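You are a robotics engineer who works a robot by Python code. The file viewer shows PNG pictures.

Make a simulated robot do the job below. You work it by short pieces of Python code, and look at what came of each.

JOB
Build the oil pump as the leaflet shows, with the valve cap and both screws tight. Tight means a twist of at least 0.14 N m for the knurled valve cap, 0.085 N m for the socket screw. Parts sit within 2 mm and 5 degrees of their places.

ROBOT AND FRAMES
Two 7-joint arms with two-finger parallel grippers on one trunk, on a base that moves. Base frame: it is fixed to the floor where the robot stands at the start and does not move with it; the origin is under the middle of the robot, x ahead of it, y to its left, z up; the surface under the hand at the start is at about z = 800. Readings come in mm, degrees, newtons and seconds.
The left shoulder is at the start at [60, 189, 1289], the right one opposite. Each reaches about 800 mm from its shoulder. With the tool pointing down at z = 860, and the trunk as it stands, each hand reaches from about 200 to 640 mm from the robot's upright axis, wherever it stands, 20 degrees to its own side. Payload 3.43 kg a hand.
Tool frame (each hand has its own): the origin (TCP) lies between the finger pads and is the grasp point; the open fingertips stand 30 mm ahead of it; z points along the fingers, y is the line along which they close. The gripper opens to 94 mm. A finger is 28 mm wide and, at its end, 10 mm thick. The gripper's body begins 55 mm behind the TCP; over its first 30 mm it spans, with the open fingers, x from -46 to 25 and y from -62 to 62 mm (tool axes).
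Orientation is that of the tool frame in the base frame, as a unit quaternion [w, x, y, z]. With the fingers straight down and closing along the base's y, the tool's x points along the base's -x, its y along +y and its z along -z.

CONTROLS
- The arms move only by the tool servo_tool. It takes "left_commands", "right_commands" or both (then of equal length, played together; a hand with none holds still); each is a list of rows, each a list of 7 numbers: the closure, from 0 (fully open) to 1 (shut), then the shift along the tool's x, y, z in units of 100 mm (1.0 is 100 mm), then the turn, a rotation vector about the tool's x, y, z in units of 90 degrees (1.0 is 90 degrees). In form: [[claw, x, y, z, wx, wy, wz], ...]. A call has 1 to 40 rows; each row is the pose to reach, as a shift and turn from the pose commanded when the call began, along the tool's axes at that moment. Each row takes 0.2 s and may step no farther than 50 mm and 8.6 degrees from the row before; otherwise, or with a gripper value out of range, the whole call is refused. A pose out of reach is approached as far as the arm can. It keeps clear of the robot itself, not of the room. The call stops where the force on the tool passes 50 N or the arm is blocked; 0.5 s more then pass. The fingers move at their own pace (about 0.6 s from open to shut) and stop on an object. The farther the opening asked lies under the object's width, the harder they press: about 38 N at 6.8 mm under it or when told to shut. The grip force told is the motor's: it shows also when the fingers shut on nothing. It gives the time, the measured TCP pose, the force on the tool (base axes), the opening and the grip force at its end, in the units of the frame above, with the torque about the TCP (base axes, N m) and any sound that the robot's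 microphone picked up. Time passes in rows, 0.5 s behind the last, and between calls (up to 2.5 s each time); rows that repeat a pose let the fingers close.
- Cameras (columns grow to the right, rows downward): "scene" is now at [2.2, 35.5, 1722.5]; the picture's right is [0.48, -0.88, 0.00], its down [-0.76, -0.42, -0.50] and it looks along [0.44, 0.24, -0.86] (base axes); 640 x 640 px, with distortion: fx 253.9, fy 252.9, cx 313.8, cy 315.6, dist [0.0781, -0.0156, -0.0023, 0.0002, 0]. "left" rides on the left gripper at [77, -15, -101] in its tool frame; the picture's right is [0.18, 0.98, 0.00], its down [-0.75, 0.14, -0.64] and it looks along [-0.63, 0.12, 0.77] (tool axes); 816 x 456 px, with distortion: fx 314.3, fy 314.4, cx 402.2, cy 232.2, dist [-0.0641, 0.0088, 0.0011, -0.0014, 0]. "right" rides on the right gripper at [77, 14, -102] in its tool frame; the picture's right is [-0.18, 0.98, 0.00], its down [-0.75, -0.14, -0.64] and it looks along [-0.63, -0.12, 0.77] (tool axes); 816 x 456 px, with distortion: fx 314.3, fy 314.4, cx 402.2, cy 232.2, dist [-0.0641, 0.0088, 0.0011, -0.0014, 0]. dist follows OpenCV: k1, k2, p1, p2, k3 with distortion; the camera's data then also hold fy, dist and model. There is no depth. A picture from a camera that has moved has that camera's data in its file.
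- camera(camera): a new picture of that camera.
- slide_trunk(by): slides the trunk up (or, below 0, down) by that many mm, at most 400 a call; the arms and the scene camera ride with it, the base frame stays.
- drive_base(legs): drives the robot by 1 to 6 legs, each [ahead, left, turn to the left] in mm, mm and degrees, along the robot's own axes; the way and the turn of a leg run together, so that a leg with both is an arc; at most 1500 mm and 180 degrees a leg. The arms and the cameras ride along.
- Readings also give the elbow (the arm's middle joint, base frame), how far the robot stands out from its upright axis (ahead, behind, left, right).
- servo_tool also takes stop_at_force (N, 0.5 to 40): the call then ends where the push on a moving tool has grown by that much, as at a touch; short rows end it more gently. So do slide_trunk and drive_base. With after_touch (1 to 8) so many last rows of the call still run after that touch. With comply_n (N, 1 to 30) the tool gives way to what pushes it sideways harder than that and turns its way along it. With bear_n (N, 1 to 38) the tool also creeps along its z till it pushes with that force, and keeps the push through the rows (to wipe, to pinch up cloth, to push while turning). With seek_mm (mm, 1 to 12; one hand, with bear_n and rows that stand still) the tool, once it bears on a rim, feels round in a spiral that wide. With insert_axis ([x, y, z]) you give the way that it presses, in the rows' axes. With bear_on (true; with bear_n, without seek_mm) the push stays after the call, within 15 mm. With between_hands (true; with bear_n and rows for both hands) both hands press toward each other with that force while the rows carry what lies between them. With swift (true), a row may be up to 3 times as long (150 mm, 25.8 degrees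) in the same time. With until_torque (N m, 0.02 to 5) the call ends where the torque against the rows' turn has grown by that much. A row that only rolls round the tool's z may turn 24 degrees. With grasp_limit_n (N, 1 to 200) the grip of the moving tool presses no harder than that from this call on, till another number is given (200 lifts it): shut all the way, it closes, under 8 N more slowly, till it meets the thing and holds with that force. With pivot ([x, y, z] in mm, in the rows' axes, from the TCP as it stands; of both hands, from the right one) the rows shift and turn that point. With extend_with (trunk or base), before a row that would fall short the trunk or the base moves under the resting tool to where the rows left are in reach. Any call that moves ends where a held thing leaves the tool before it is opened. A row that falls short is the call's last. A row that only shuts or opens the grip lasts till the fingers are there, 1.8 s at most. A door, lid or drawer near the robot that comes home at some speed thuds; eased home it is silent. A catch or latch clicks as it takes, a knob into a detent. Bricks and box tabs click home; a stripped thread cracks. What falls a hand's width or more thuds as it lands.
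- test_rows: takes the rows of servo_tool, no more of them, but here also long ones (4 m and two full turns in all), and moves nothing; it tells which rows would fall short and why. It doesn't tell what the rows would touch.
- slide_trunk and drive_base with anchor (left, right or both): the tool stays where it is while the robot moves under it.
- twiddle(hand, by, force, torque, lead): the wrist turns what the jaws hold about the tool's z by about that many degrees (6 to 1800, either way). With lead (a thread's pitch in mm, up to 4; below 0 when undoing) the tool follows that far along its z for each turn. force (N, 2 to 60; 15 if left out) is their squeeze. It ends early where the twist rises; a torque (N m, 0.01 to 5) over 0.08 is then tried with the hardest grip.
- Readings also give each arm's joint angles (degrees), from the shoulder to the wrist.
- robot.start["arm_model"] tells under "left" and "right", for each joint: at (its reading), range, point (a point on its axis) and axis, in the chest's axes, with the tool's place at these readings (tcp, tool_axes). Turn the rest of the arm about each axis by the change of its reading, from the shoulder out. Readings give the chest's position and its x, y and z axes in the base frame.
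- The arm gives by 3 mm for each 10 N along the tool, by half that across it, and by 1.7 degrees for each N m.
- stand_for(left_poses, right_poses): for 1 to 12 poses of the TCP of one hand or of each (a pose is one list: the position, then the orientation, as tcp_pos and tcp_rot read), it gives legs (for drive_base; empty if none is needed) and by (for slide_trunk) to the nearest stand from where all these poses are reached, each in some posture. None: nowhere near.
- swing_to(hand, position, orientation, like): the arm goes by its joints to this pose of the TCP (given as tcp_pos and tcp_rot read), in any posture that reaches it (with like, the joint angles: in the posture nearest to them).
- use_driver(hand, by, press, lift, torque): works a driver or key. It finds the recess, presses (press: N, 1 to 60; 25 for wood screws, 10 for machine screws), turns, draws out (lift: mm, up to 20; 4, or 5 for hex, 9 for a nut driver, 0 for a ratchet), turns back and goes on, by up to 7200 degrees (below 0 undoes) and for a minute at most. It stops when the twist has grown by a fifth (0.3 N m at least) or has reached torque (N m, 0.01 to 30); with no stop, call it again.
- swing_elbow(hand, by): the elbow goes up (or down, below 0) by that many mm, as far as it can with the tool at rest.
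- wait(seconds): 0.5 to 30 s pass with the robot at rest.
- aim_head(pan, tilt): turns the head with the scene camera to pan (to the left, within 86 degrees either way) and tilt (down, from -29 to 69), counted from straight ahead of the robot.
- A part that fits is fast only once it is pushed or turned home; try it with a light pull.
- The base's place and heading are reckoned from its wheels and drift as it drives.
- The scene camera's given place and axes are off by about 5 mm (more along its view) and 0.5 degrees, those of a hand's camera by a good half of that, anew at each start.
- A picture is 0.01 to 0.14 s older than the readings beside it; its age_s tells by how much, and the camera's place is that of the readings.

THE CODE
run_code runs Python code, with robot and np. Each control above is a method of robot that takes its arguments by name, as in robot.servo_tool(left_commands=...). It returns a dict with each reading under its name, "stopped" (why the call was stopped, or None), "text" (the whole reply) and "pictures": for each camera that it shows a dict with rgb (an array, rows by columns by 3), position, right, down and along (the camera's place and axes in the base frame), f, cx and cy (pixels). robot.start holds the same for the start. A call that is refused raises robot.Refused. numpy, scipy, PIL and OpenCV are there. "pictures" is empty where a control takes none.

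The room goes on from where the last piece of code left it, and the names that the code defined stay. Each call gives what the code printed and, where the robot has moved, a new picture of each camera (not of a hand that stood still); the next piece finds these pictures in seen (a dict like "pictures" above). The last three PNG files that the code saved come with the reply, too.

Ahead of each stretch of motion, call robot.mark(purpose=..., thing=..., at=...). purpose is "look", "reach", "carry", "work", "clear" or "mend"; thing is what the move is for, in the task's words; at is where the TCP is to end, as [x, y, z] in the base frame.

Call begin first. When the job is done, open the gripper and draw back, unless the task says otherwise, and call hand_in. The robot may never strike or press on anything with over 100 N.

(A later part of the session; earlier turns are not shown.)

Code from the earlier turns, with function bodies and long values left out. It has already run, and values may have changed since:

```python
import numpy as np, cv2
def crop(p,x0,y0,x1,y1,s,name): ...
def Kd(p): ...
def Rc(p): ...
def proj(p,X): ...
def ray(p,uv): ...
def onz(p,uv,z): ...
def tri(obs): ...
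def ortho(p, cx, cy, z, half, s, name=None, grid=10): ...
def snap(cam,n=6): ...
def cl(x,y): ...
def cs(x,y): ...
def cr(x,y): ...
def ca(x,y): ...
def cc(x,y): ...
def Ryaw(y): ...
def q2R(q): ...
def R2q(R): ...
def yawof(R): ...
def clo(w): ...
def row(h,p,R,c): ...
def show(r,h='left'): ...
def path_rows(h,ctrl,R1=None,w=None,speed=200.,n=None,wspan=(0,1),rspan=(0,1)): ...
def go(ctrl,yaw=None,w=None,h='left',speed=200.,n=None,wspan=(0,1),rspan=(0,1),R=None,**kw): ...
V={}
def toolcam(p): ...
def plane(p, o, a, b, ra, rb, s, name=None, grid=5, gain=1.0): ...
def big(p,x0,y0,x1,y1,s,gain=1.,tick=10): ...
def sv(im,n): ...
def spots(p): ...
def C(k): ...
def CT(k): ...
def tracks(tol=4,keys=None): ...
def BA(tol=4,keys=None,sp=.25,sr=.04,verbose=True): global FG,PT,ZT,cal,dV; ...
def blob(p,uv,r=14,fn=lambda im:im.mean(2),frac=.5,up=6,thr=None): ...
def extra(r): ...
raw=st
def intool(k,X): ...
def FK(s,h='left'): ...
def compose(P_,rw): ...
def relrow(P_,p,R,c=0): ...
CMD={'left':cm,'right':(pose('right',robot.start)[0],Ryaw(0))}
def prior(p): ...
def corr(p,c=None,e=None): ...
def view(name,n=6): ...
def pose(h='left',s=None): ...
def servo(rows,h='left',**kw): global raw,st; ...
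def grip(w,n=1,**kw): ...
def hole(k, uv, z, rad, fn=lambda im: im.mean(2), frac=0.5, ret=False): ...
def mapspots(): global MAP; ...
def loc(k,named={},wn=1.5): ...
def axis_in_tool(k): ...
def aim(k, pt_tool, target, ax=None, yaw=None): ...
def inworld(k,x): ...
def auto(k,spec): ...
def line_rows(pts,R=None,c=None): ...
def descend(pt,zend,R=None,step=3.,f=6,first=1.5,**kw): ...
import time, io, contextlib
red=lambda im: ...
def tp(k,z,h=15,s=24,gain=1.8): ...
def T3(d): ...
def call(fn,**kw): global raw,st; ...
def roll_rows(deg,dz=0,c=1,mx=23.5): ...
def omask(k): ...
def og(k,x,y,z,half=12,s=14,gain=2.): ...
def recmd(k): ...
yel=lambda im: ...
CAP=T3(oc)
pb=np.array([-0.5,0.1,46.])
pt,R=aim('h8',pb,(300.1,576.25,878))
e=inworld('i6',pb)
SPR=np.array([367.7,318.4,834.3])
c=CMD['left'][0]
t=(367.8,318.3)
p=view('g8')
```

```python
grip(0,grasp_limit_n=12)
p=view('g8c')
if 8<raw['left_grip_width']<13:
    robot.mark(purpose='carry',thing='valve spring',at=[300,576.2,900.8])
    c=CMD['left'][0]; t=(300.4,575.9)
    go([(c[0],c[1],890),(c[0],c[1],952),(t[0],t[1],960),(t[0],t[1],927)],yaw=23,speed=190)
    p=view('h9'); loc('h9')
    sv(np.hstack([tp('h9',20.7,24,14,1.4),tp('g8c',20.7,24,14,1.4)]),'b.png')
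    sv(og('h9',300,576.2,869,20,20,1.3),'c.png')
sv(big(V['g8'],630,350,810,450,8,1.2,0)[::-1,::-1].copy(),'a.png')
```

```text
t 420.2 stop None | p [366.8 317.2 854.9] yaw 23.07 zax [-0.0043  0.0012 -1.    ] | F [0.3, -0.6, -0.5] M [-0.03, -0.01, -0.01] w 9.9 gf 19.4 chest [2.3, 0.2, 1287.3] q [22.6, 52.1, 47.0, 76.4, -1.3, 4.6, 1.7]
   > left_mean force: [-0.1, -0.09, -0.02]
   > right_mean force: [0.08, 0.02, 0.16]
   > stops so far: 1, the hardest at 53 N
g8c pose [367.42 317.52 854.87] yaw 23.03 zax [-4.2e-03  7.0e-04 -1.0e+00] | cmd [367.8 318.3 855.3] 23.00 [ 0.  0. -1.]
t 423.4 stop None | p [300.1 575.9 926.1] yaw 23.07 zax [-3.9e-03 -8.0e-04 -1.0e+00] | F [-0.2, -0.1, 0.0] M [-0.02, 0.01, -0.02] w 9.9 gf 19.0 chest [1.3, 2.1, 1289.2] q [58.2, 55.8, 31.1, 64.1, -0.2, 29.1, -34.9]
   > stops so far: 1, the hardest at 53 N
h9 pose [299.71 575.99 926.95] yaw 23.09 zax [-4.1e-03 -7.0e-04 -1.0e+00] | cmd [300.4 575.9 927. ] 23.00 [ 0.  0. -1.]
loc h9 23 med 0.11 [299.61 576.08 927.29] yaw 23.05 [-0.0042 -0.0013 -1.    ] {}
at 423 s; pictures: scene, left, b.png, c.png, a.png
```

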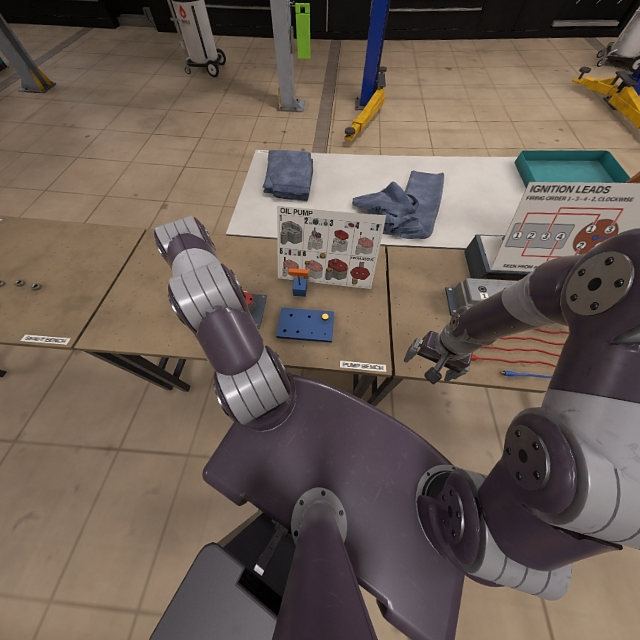

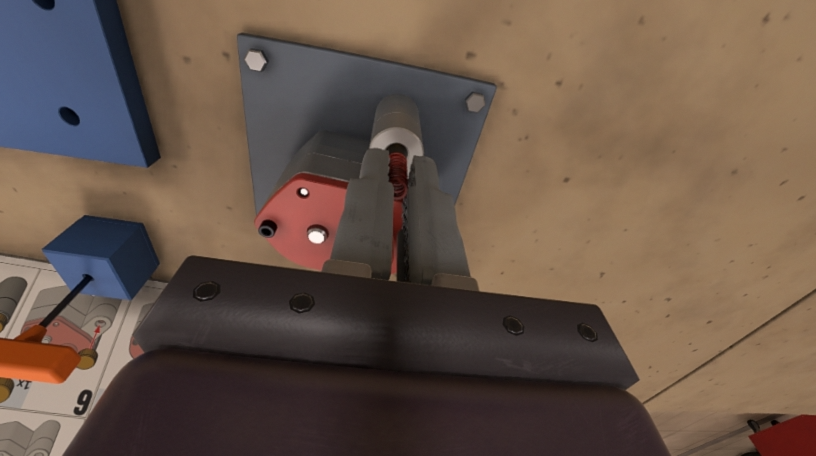

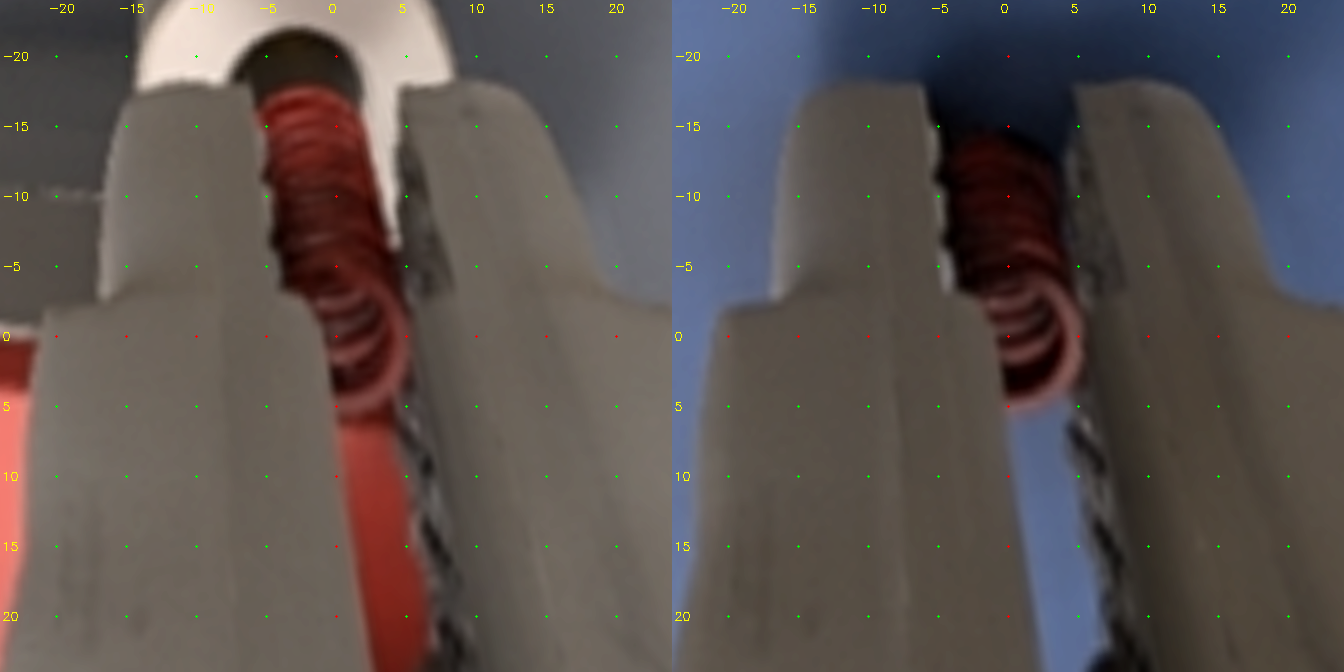

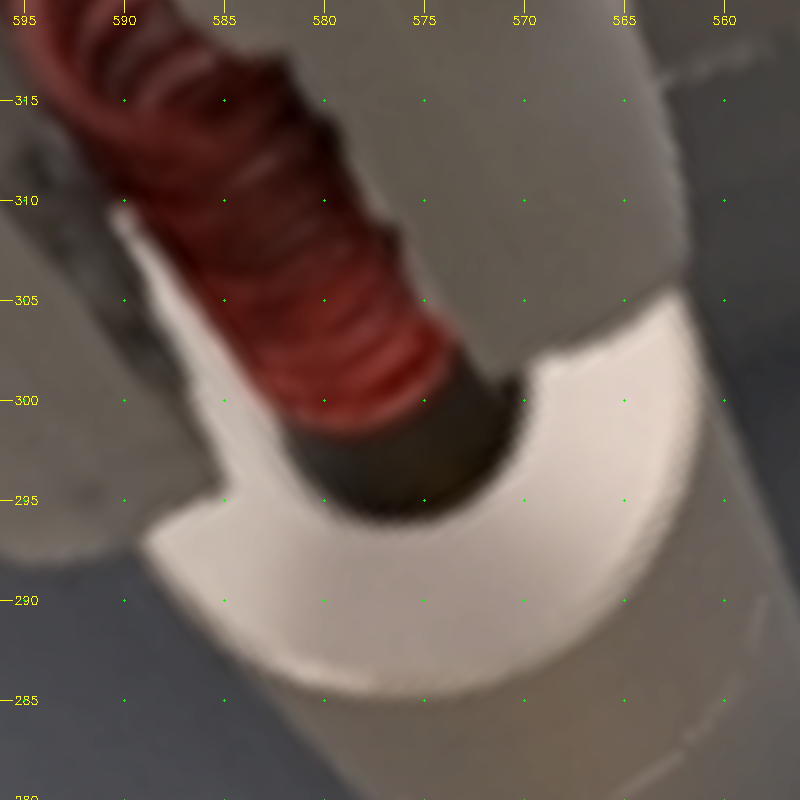

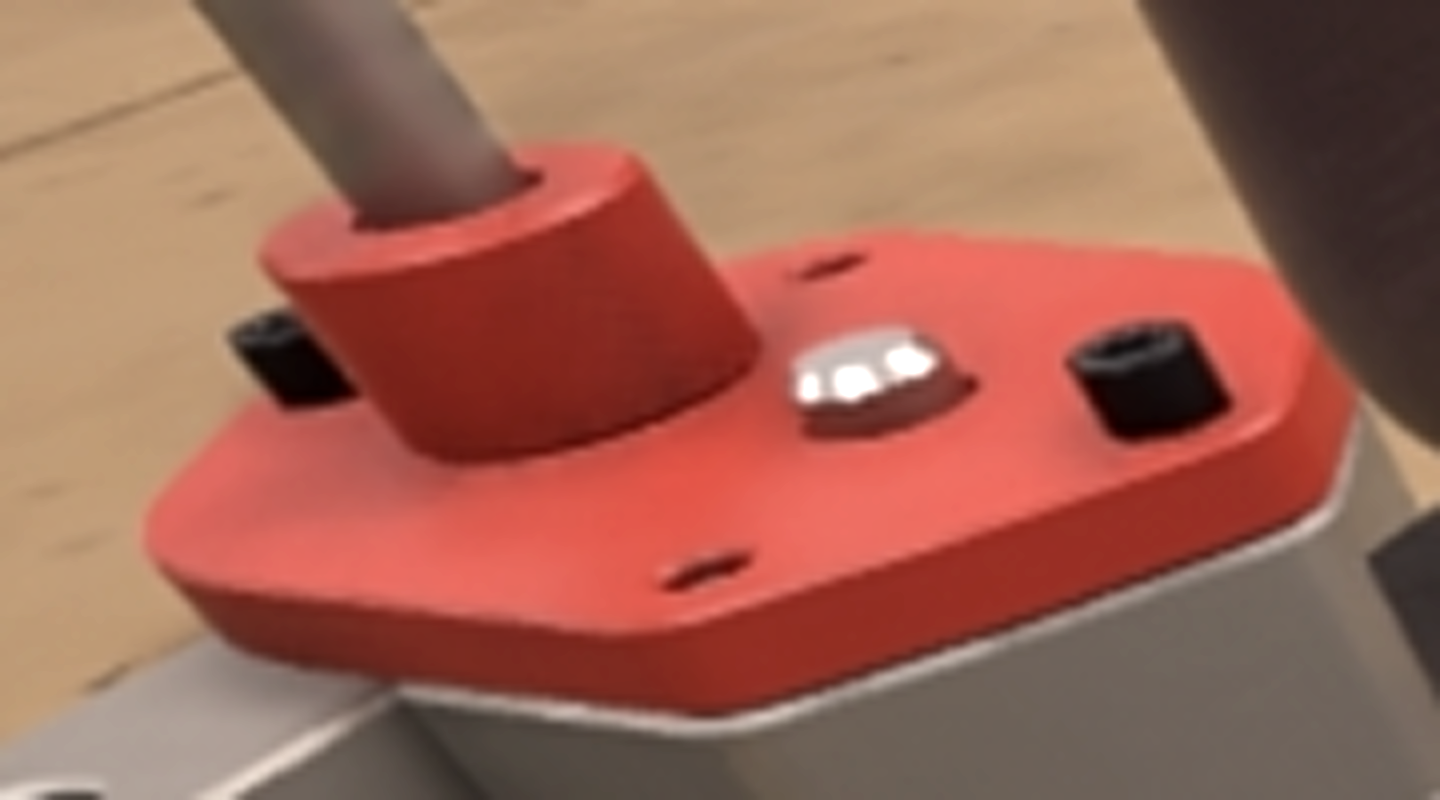

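```python
sb=np.array([-0.45,0.0,48.7]); print(inworld('h9',sb))
pt,R=aim('h9',sb,(300.15,576.3,878)); print(pt)
r=descend(pt,900,R,step=3.3,f=4)
p=view('i7'); loc('i7'); e=inworld('i7',sb); print(e)
if e[2]<855:
    robot.mark(purpose='clear',thing='valve spring',at=[300,576.2,900.8])
    grip(24)
    p=view('i7o'); loc('i7o')
sv(big(p,340,120,460,220,10,1.8),'a.png')
sv(np.hstack([og(k,*CAP,25,9,1.2) for k in('g7','g5','g1')]),'b.png')
q=C('g7'); d=(CAP-q['position'])*[1,1,0]; d/=np.linalg.norm(d); side=np.array([d[1],-d[0],0])
sv(np.hstack([plane(q,CAP*[1,1,0]-d*o_,side,(0,0,-1),(-20,20),(-850,-805),15,gain=1.8) for o_ in(0,13.7)]),'c.png')
```

```text
[299.82 576.2  878.58]
[300.73304502 576.00428529 926.4158414 ]
t 425.5 stop None | p [300.7 575.7 900.5] yaw 23.07 zax [-3.9e-03 -8.0e-04 -1.0e+00] | F [-0.7, -0.2, 0.5] M [0.01, -0.01, 0.02] w 9.9 gf 18.6 chest [1.3, 2.3, 1289.2] q [58.1, 60.6, 30.6, 60.8, -0.3, 28.1, -34.8]
   > stops so far: 1, the hardest at 53 N
i7 pose [300.52 576.58 900.69] yaw 23.03 zax [-0.004  -0.0012 -1.    ] | cmd [300.73 576.   900.  ] 23.00 [ 0.  0. -1.]
loc i7 20 med 0.13 [300.6  576.29 900.88] yaw 23.05 [-0.0045 -0.0013 -1.    ] {}
[300.8  576.41 852.17]
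t 426.1 stop None | p [300.4 575.5 900.2] yaw 23.18 zax [-0.0035 -0.0028 -1.    ] | F [0.4, -0.9, 1.3] M [-0.06, -0.03, -0.02] w 23.8 gf 0.6 chest [1.2, 2.1, 1289.2] q [58.1, 60.6, 30.6, 60.8, -0.3, 28.1, -34.7]
   > left_mean force: [0.07, -0.23, 0.08]
   > right_mean force: [-0.02, -0.22, -0.6]
   > stops so far: 1, the hardest at 53 N
i7o pose [300.07 576.51 900.42] yaw 23.13 zax [-0.0039 -0.0023 -1.    ] | cmd [300.73 576.   900.  ] 23.00 [ 0.  0. -1.]
loc i7o 21 med 0.10 [300.35 575.7  900.8 ] yaw 23.04 [-0.0049 -0.0017 -1.    ] {}
at 426 s; pictures: scene, left, a.png, b.png, c.png
```

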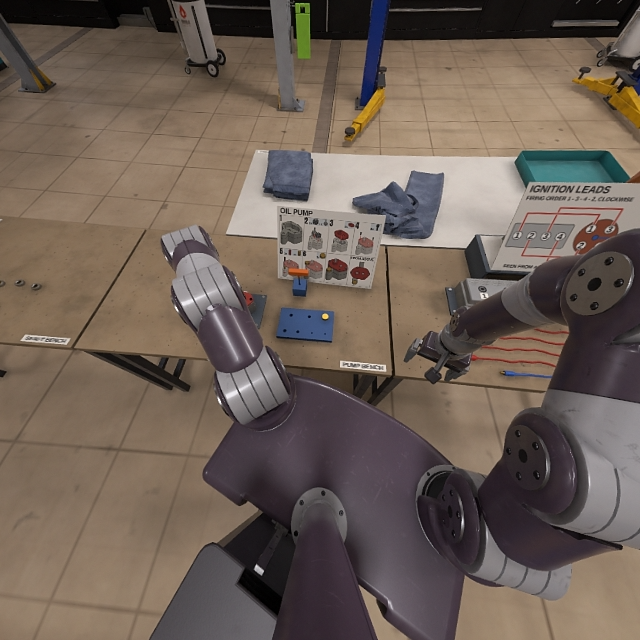

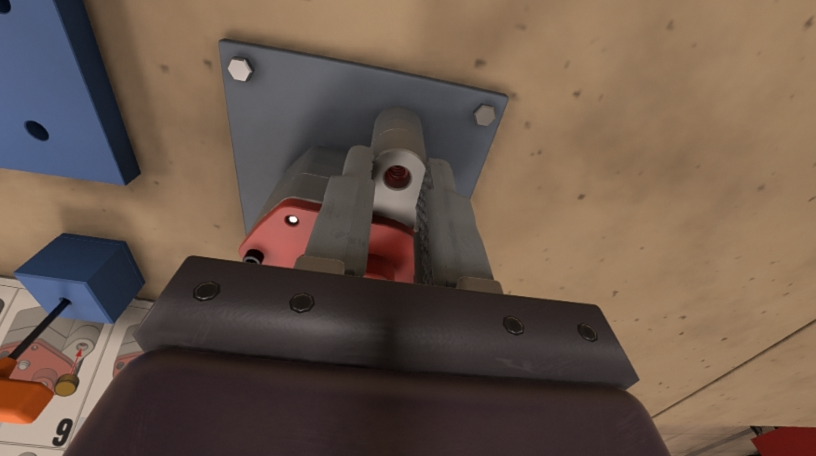

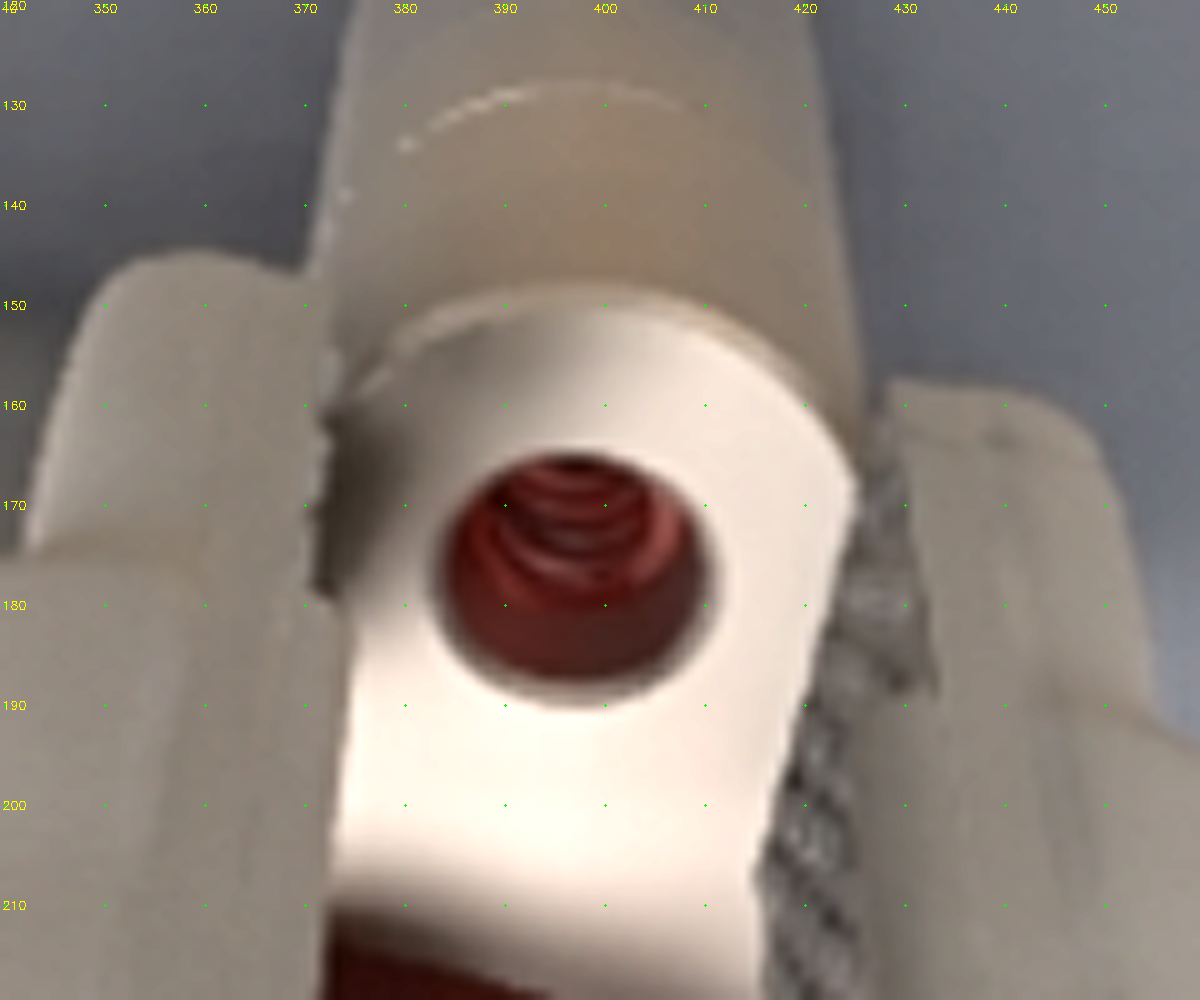

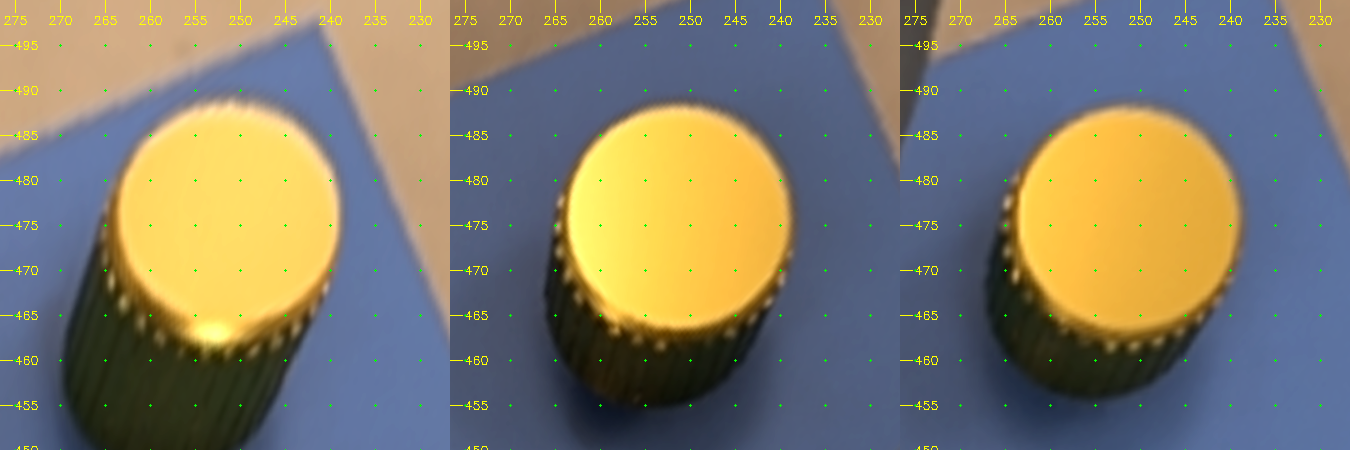

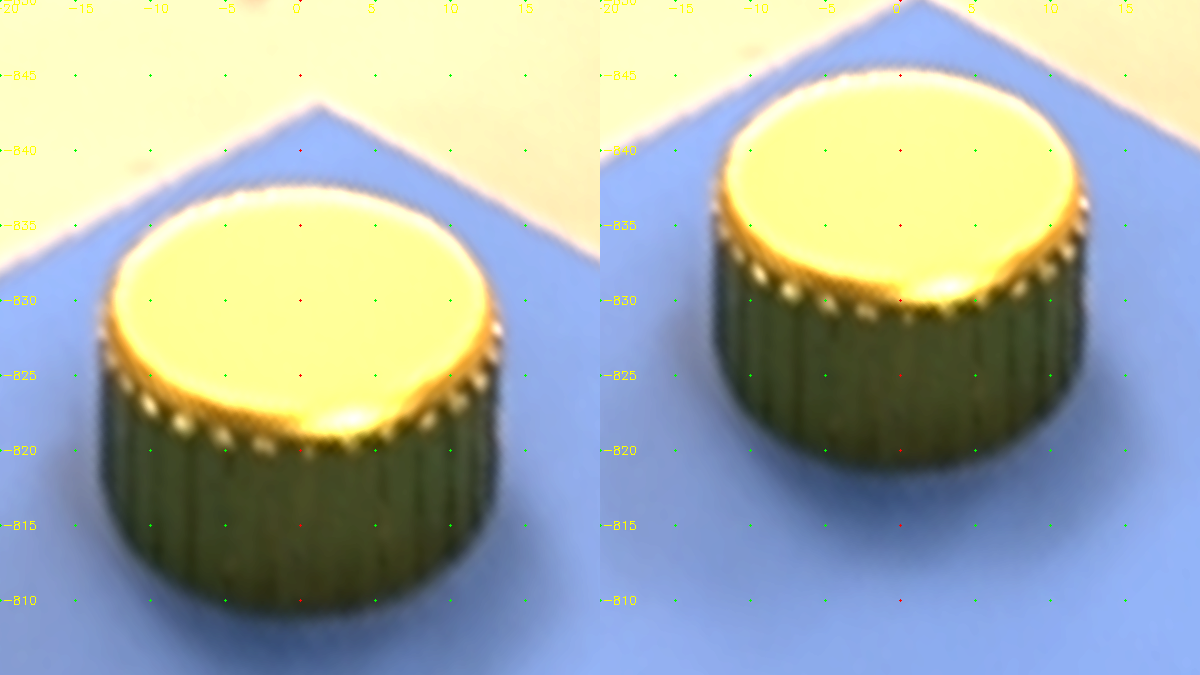

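```python
CAP=np.array([475.7,251.3,829.8])
robot.mark(purpose='reach',thing='valve cap',at=[475.7,251.3,853.3])
c=CMD['left'][0]; t=(475.9,251.3)
go([(c[0],c[1],950),(t[0],t[1],945),(t[0],t[1],890),(t[0],t[1],853.5)],yaw=113,w=42,speed=220,n=20,rspan=(.08,.94),wspan=(.25,.7),grasp_limit_n=200)
p=view('g9'); loc('g9'); print(intool('g9',CAP))
sv(tp('g9',intool('g9',CAP)[2],25,16,1.1),'a.png')
sv(og('h6',310,576,876.9,45,10,1.2),'b.png')
```

```text
t 430.9 stop None | p [475.7 251.8 852.5] yaw 113.00 zax [-0.0022  0.0039 -1.    ] | F [-0.3, 0.8, 0.5] M [0.0, -0.02, -0.03] w 41.7 gf 0.0 chest [3.3, 0.2, 1289.4] q [8.4, 63.7, 35.0, 61.4, -0.9, 19.9, 105.4]
   > stops so far: 1, the hardest at 53 N
g9 pose [475.96 251.88 852.94] yaw 112.98 zax [-6.0e-04  2.9e-03 -1.0e+00] | cmd [475.9 251.3 853.5] 113.00 [ 0. -0. -1.]
loc g9 5 med 0.22 [476.49 251.74 853.06] yaw 113.01 [-6.0e-04  5.1e-03 -1.0e+00] {}
[ 0.21  0.93 23.26]
at 431 s; pictures: scene, left, a.png, b.png
```

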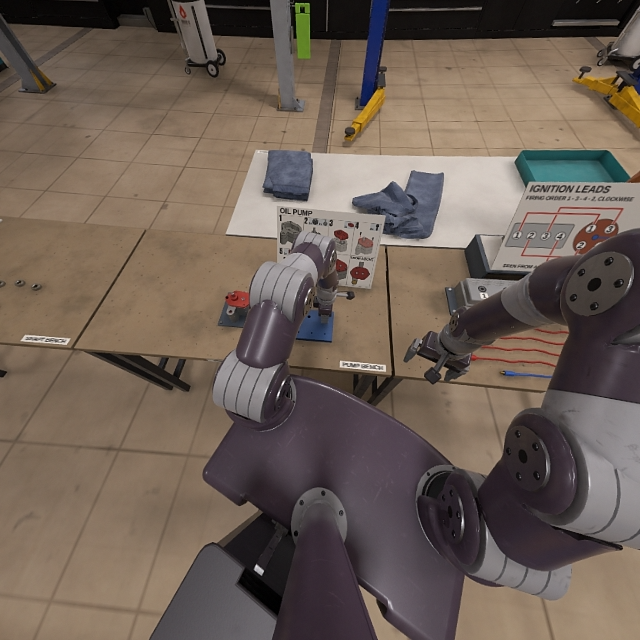

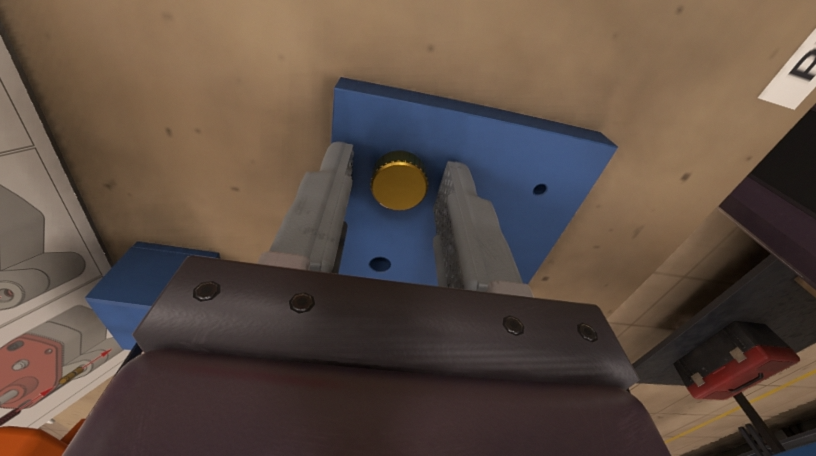

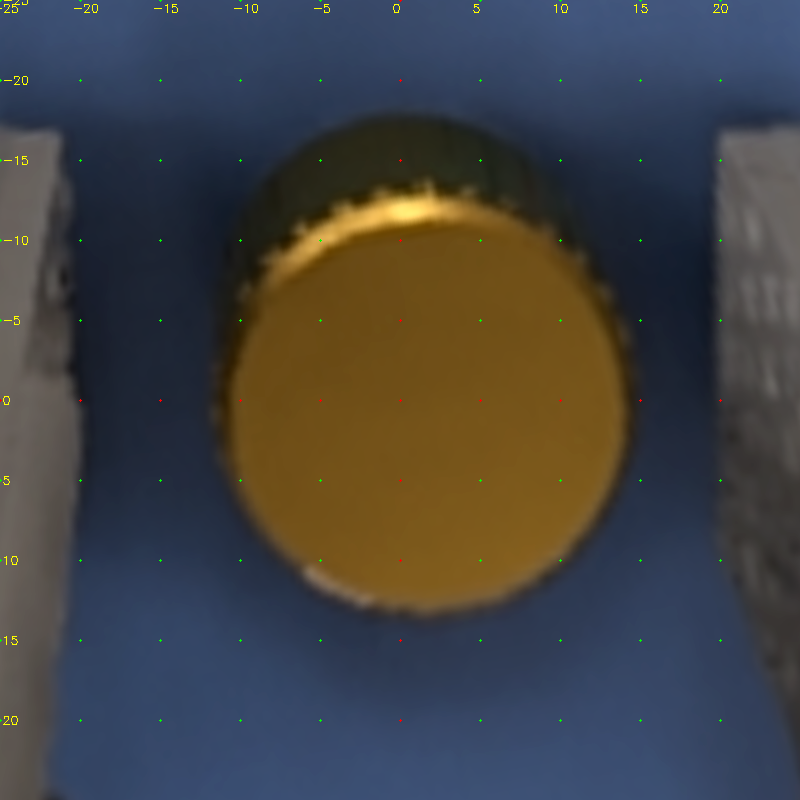

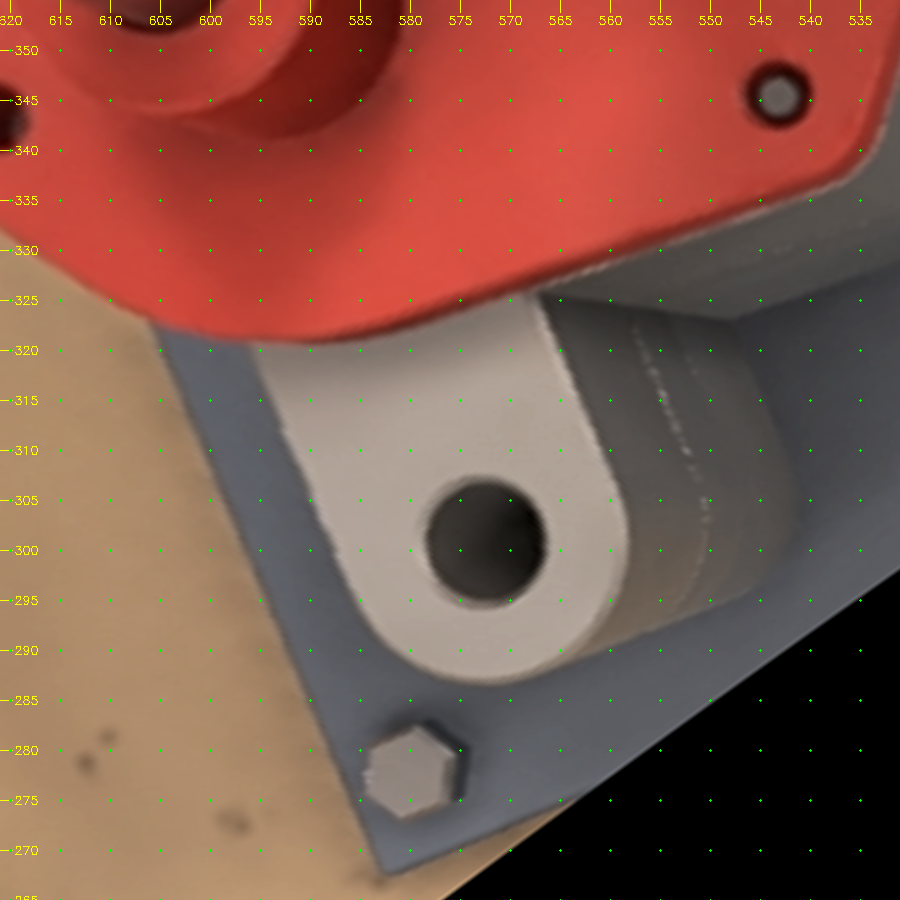

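```python
servo([[clo(37),-0.007,0.016,0,0,0,0],[clo(32),-0.008,0.017,0,0,0,0],[1,-0.008,0.017,0,0,0,0]])
p=view('g9c'); loc('g9c')
if 22<raw['left_grip_width']<28:
    robot.mark(purpose='carry',thing='valve cap',at=[300,576.2,910])
    c=CMD['left'][0]; t=(300.4,575.9)
    go([(c[0],c[1],888),(c[0],c[1],945),(t[0],t[1],962),(t[0],t[1],927)],yaw=203,speed=220,n=20,rspan=(.08,.94))
    p=view('h10'); loc('h10')
    sv(np.hstack([tp('h10',23.3,25,14,1.1),tp('g9c',23.3,25,14,1.1)]),'b.png')
    sv(big(p,300,20,540,230,6,1.1),'a.png')
```

```text
t 431.8 stop None | p [475.6 251.6 853. ] yaw 113.00 zax [-0.0022  0.0039 -1.    ] | F [-0.6, 0.8, 0.6] M [-0.02, 0.01, -0.03] w 24.6 gf 38.2 chest [3.3, 0.2, 1289.4] q [8.5, 63.5, 35.1, 61.7, -0.8, 19.7, 105.3]
   > stops so far: 1, the hardest at 53 N
g9c pose [474.97 252.53 852.74] yaw 112.99 zax [-0.002   0.0035 -1.    ] | cmd [474.02 251.37 853.5 ] 113.00 [ 0. -0. -1.]
loc g9c 5 med 0.25 [474.81 251.99 853.05] yaw 113.14 [-0.0031  0.0037 -1.    ] {}
t 436.9 stop None | p [299.6 575.6 927.4] yaw -157.04 zax [-0.0028  0.0035 -1.    ] | F [-0.6, 0.6, -0.7] M [-0.03, -0.03, -0.01] w 24.6 gf 38.3 chest [0.7, 2.5, 1289.2] q [58.1, 55.3, 31.6, 64.1, -0.7, 28.8, 145.5]
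   > stops so far: 1, the hardest at 53 N
h10 pose [300.42 576.1  927.38] yaw -157.06 zax [-0.0032  0.0049 -1.    ] | cmd [300.4 575.9 927. ] -157.00 [ 0.  0. -1.]
loc h10 13 med 0.11 [300.05 576.76 927.99] yaw -157.04 [-0.0041  0.0061 -1.    ] {}
at 437 s; pictures: scene, left, b.png, a.png
```

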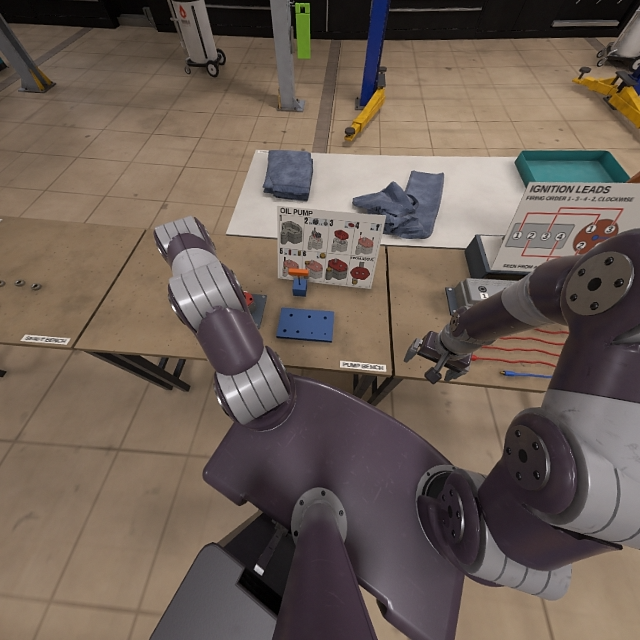

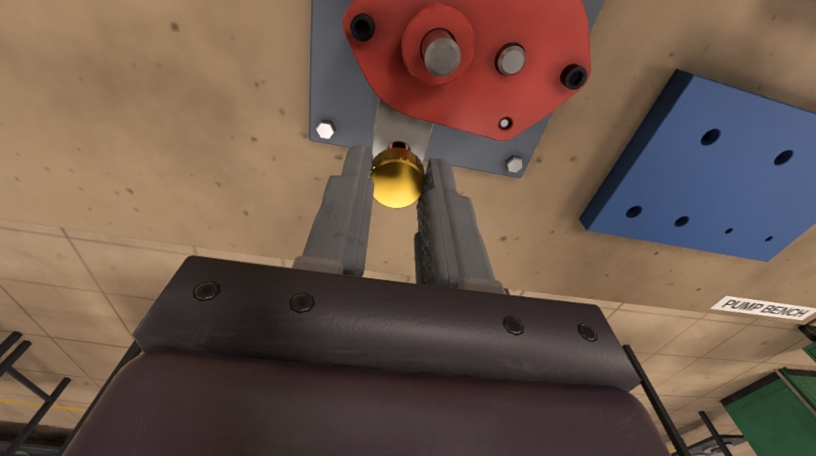

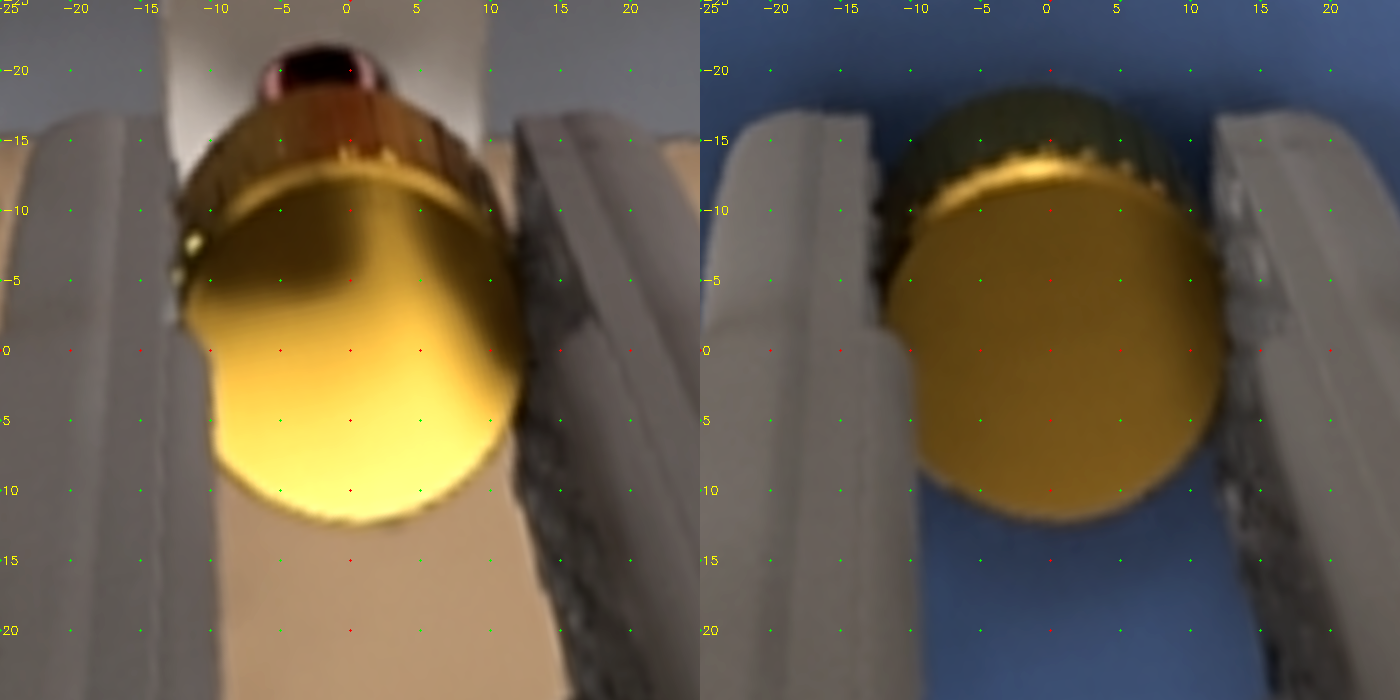

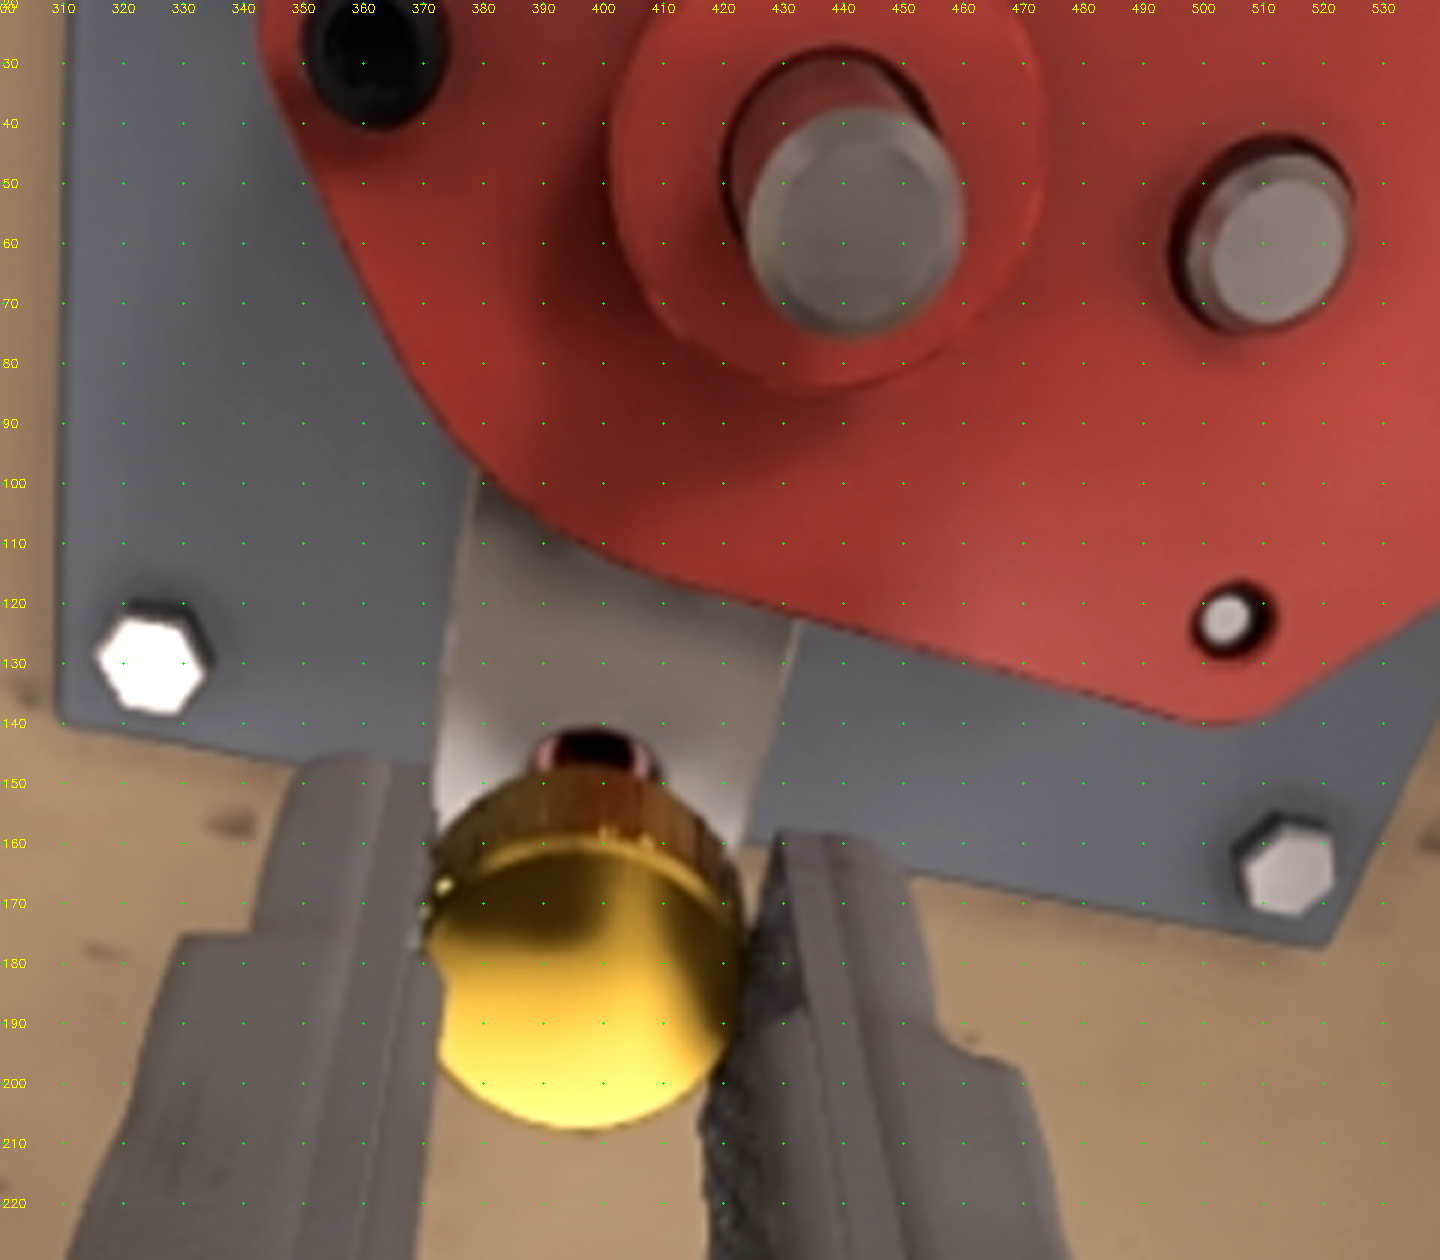

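```python
loc('h10',{'dowA':(503.8,122.5),'boltC':(324.7,130.8),'idler1':(510.6,61.5)})
sv(og('h10',300,576.2,869,20,16,1.3),'c.png')
axC=axis_in_tool('g9c'); ctop=np.array([0.15,0.3,23.3]); cbt=ctop+np.array([axC[0],0,1])*23
e=inworld('h10',cbt); print(axC,e)
pt,R=aim('h10',cbt,(300.05,576.25,e[2]),(0,0,1)); print(pt)
if np.hypot(e[0]-300,e[1]-576.2)<2:
    r=descend(pt,905,R,step=2.5,f=4)
    p=view('i8'); loc('i8'); print(inworld('i8',ctop),inworld('i8',cbt))
    sv(big(p,300,60,540,230,6,1.1),'a.png')
```

```text
loc h10 16 med 0.15 [300.14 576.55 928.08] yaw -157.06 [-0.0041  0.0071 -1.    ] {'dowA': [-0.8, 0.3], 'idler1': [1.0, -0.1], 'boltC': [0.1, -0.2]}
[ 0.00460723 -0.00139926  0.99998841] [300.3  576.7  881.78]
[299.96204695 575.78015756 926.99698815]
t 439.4 stop stopped in row 10 (left hand): the force on the tool changed by as much as was asked; the commanded pose now lies on the row's line, as far along as the tool got | p [300.5 575.8 909.1] yaw -156.93 zax [-0.0012 -0.0043 -1.    ] | F [0.5, -1.9, 0.9] M [0.01, -0.06, 0.04] w 24.6 gf 37.6 chest [0.6, 2.1, 1289.2] q [58.3, 58.8, 31.0, 61.7, 0.2, 28.6, 144.6]
   > stops so far: 1, the hardest at 53 N
   > stopped in row 10 (left hand): the force on the tool changed by as much as was asked; the commanded pose now lies on the row's line, as far along as the tool got
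   (commanded place re-read)
i8 pose [300.91 576.63 909.51] yaw -156.99 zax [-1.e-04 -3.e-03 -1.e+00] | cmd [299.96 575.78 909.1 ] -157.00 [ 0.0041 -0.0071 -1.    ]
loc i8 14 med 0.16 [300.38 576.37 910.1 ] yaw -157.02 [-8.0e-04 -2.7e-03 -1.0e+00] {}
[300.62 576.09 886.8 ] [300.7  576.07 863.8 ]
at 439 s; pictures: scene, left, c.png, a.png
```

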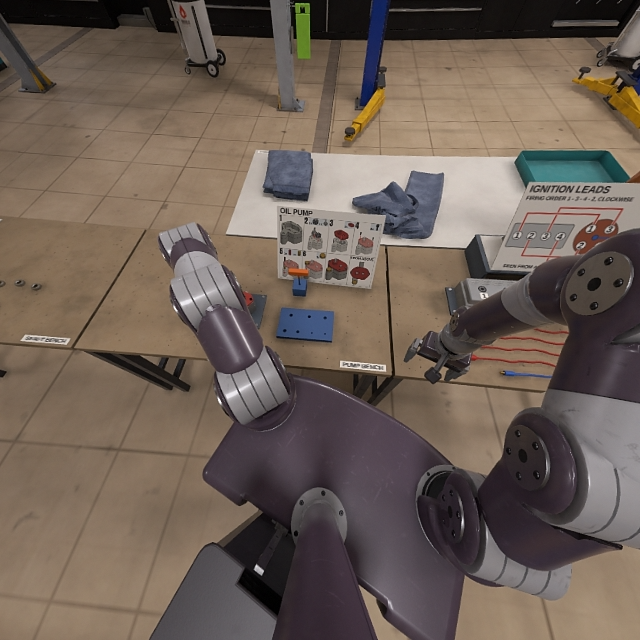

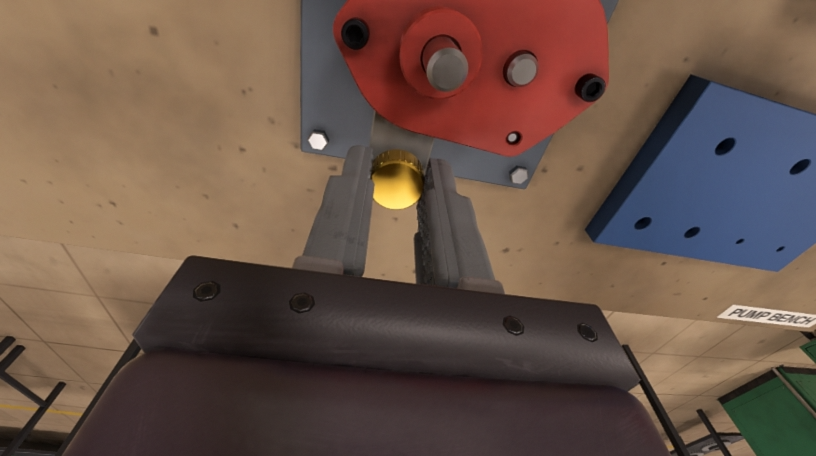

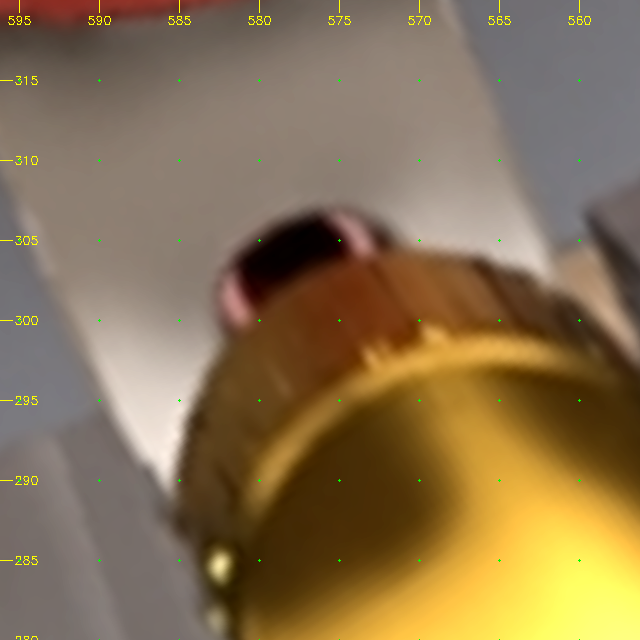

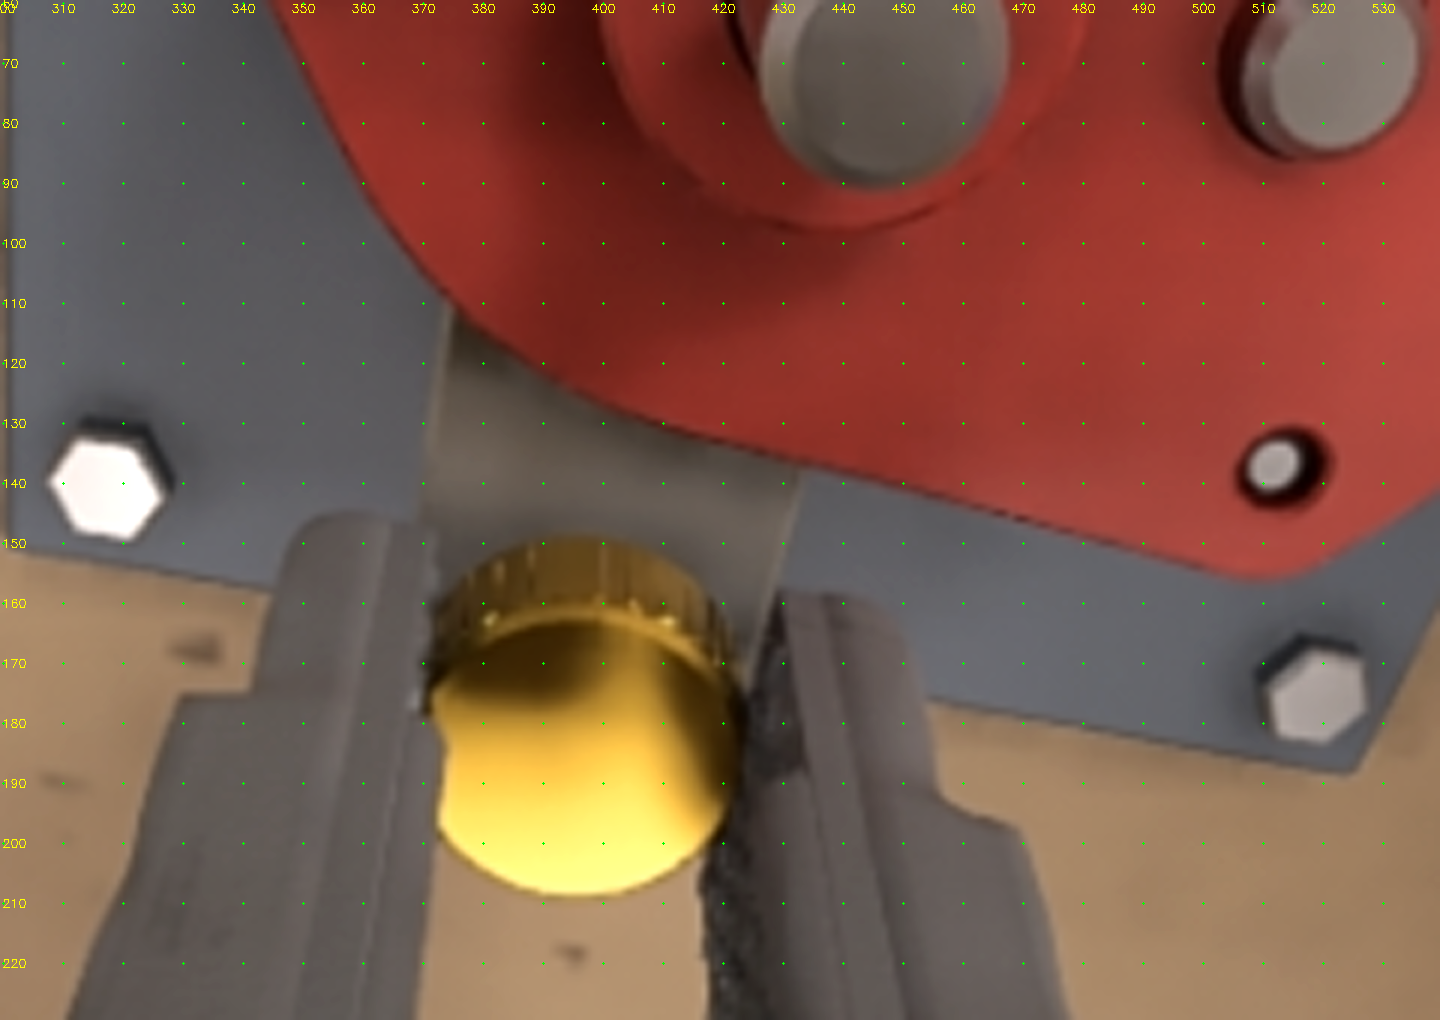

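```python
robot.mark(purpose='work',thing='valve cap',at=[300.2,576.2,908.5])
rows=roll_rows(300,0,1,mx=18)
r=call(robot.servo_tool,left_commands=rows,bear_n=6,until_torque=0.25)
p=view('c1'); loc('c1'); print(inworld('c1',ctop))
sv(np.hstack([tp('i8',23.3,25,14,1.1),tp('c1',23.3,25,14,1.1)]),'b.png')
```

```text
t 443.4 stop None | p [300.1 574.2 908. ] yaw -96.89 zax [ 0.  0. -1.] | F [-1.7, -2.6, 4.1] M [-0.02, -0.04, 0.02] w 24.6 gf 37.9 chest [1.8, 1.9, 1289.0] q [58.2, 59.2, 30.8, 61.8, 0.0, 28.3, -155.1]
   > stops so far: 1, the hardest at 53 N
c1 pose [300.23 575.58 908.33] yaw -96.89 zax [ 0.e+00  3.e-04 -1.e+00] | cmd [300.1 574.2 908. ] -96.89 [ 0.  0. -1.]
loc c1 10 med 0.19 [300.17 576.25 908.76] yaw -96.82 [-7.e-04  8.e-04 -1.e+00] {}
[300.47 576.38 885.46]
at 443 s; pictures: scene, left, b.png
```

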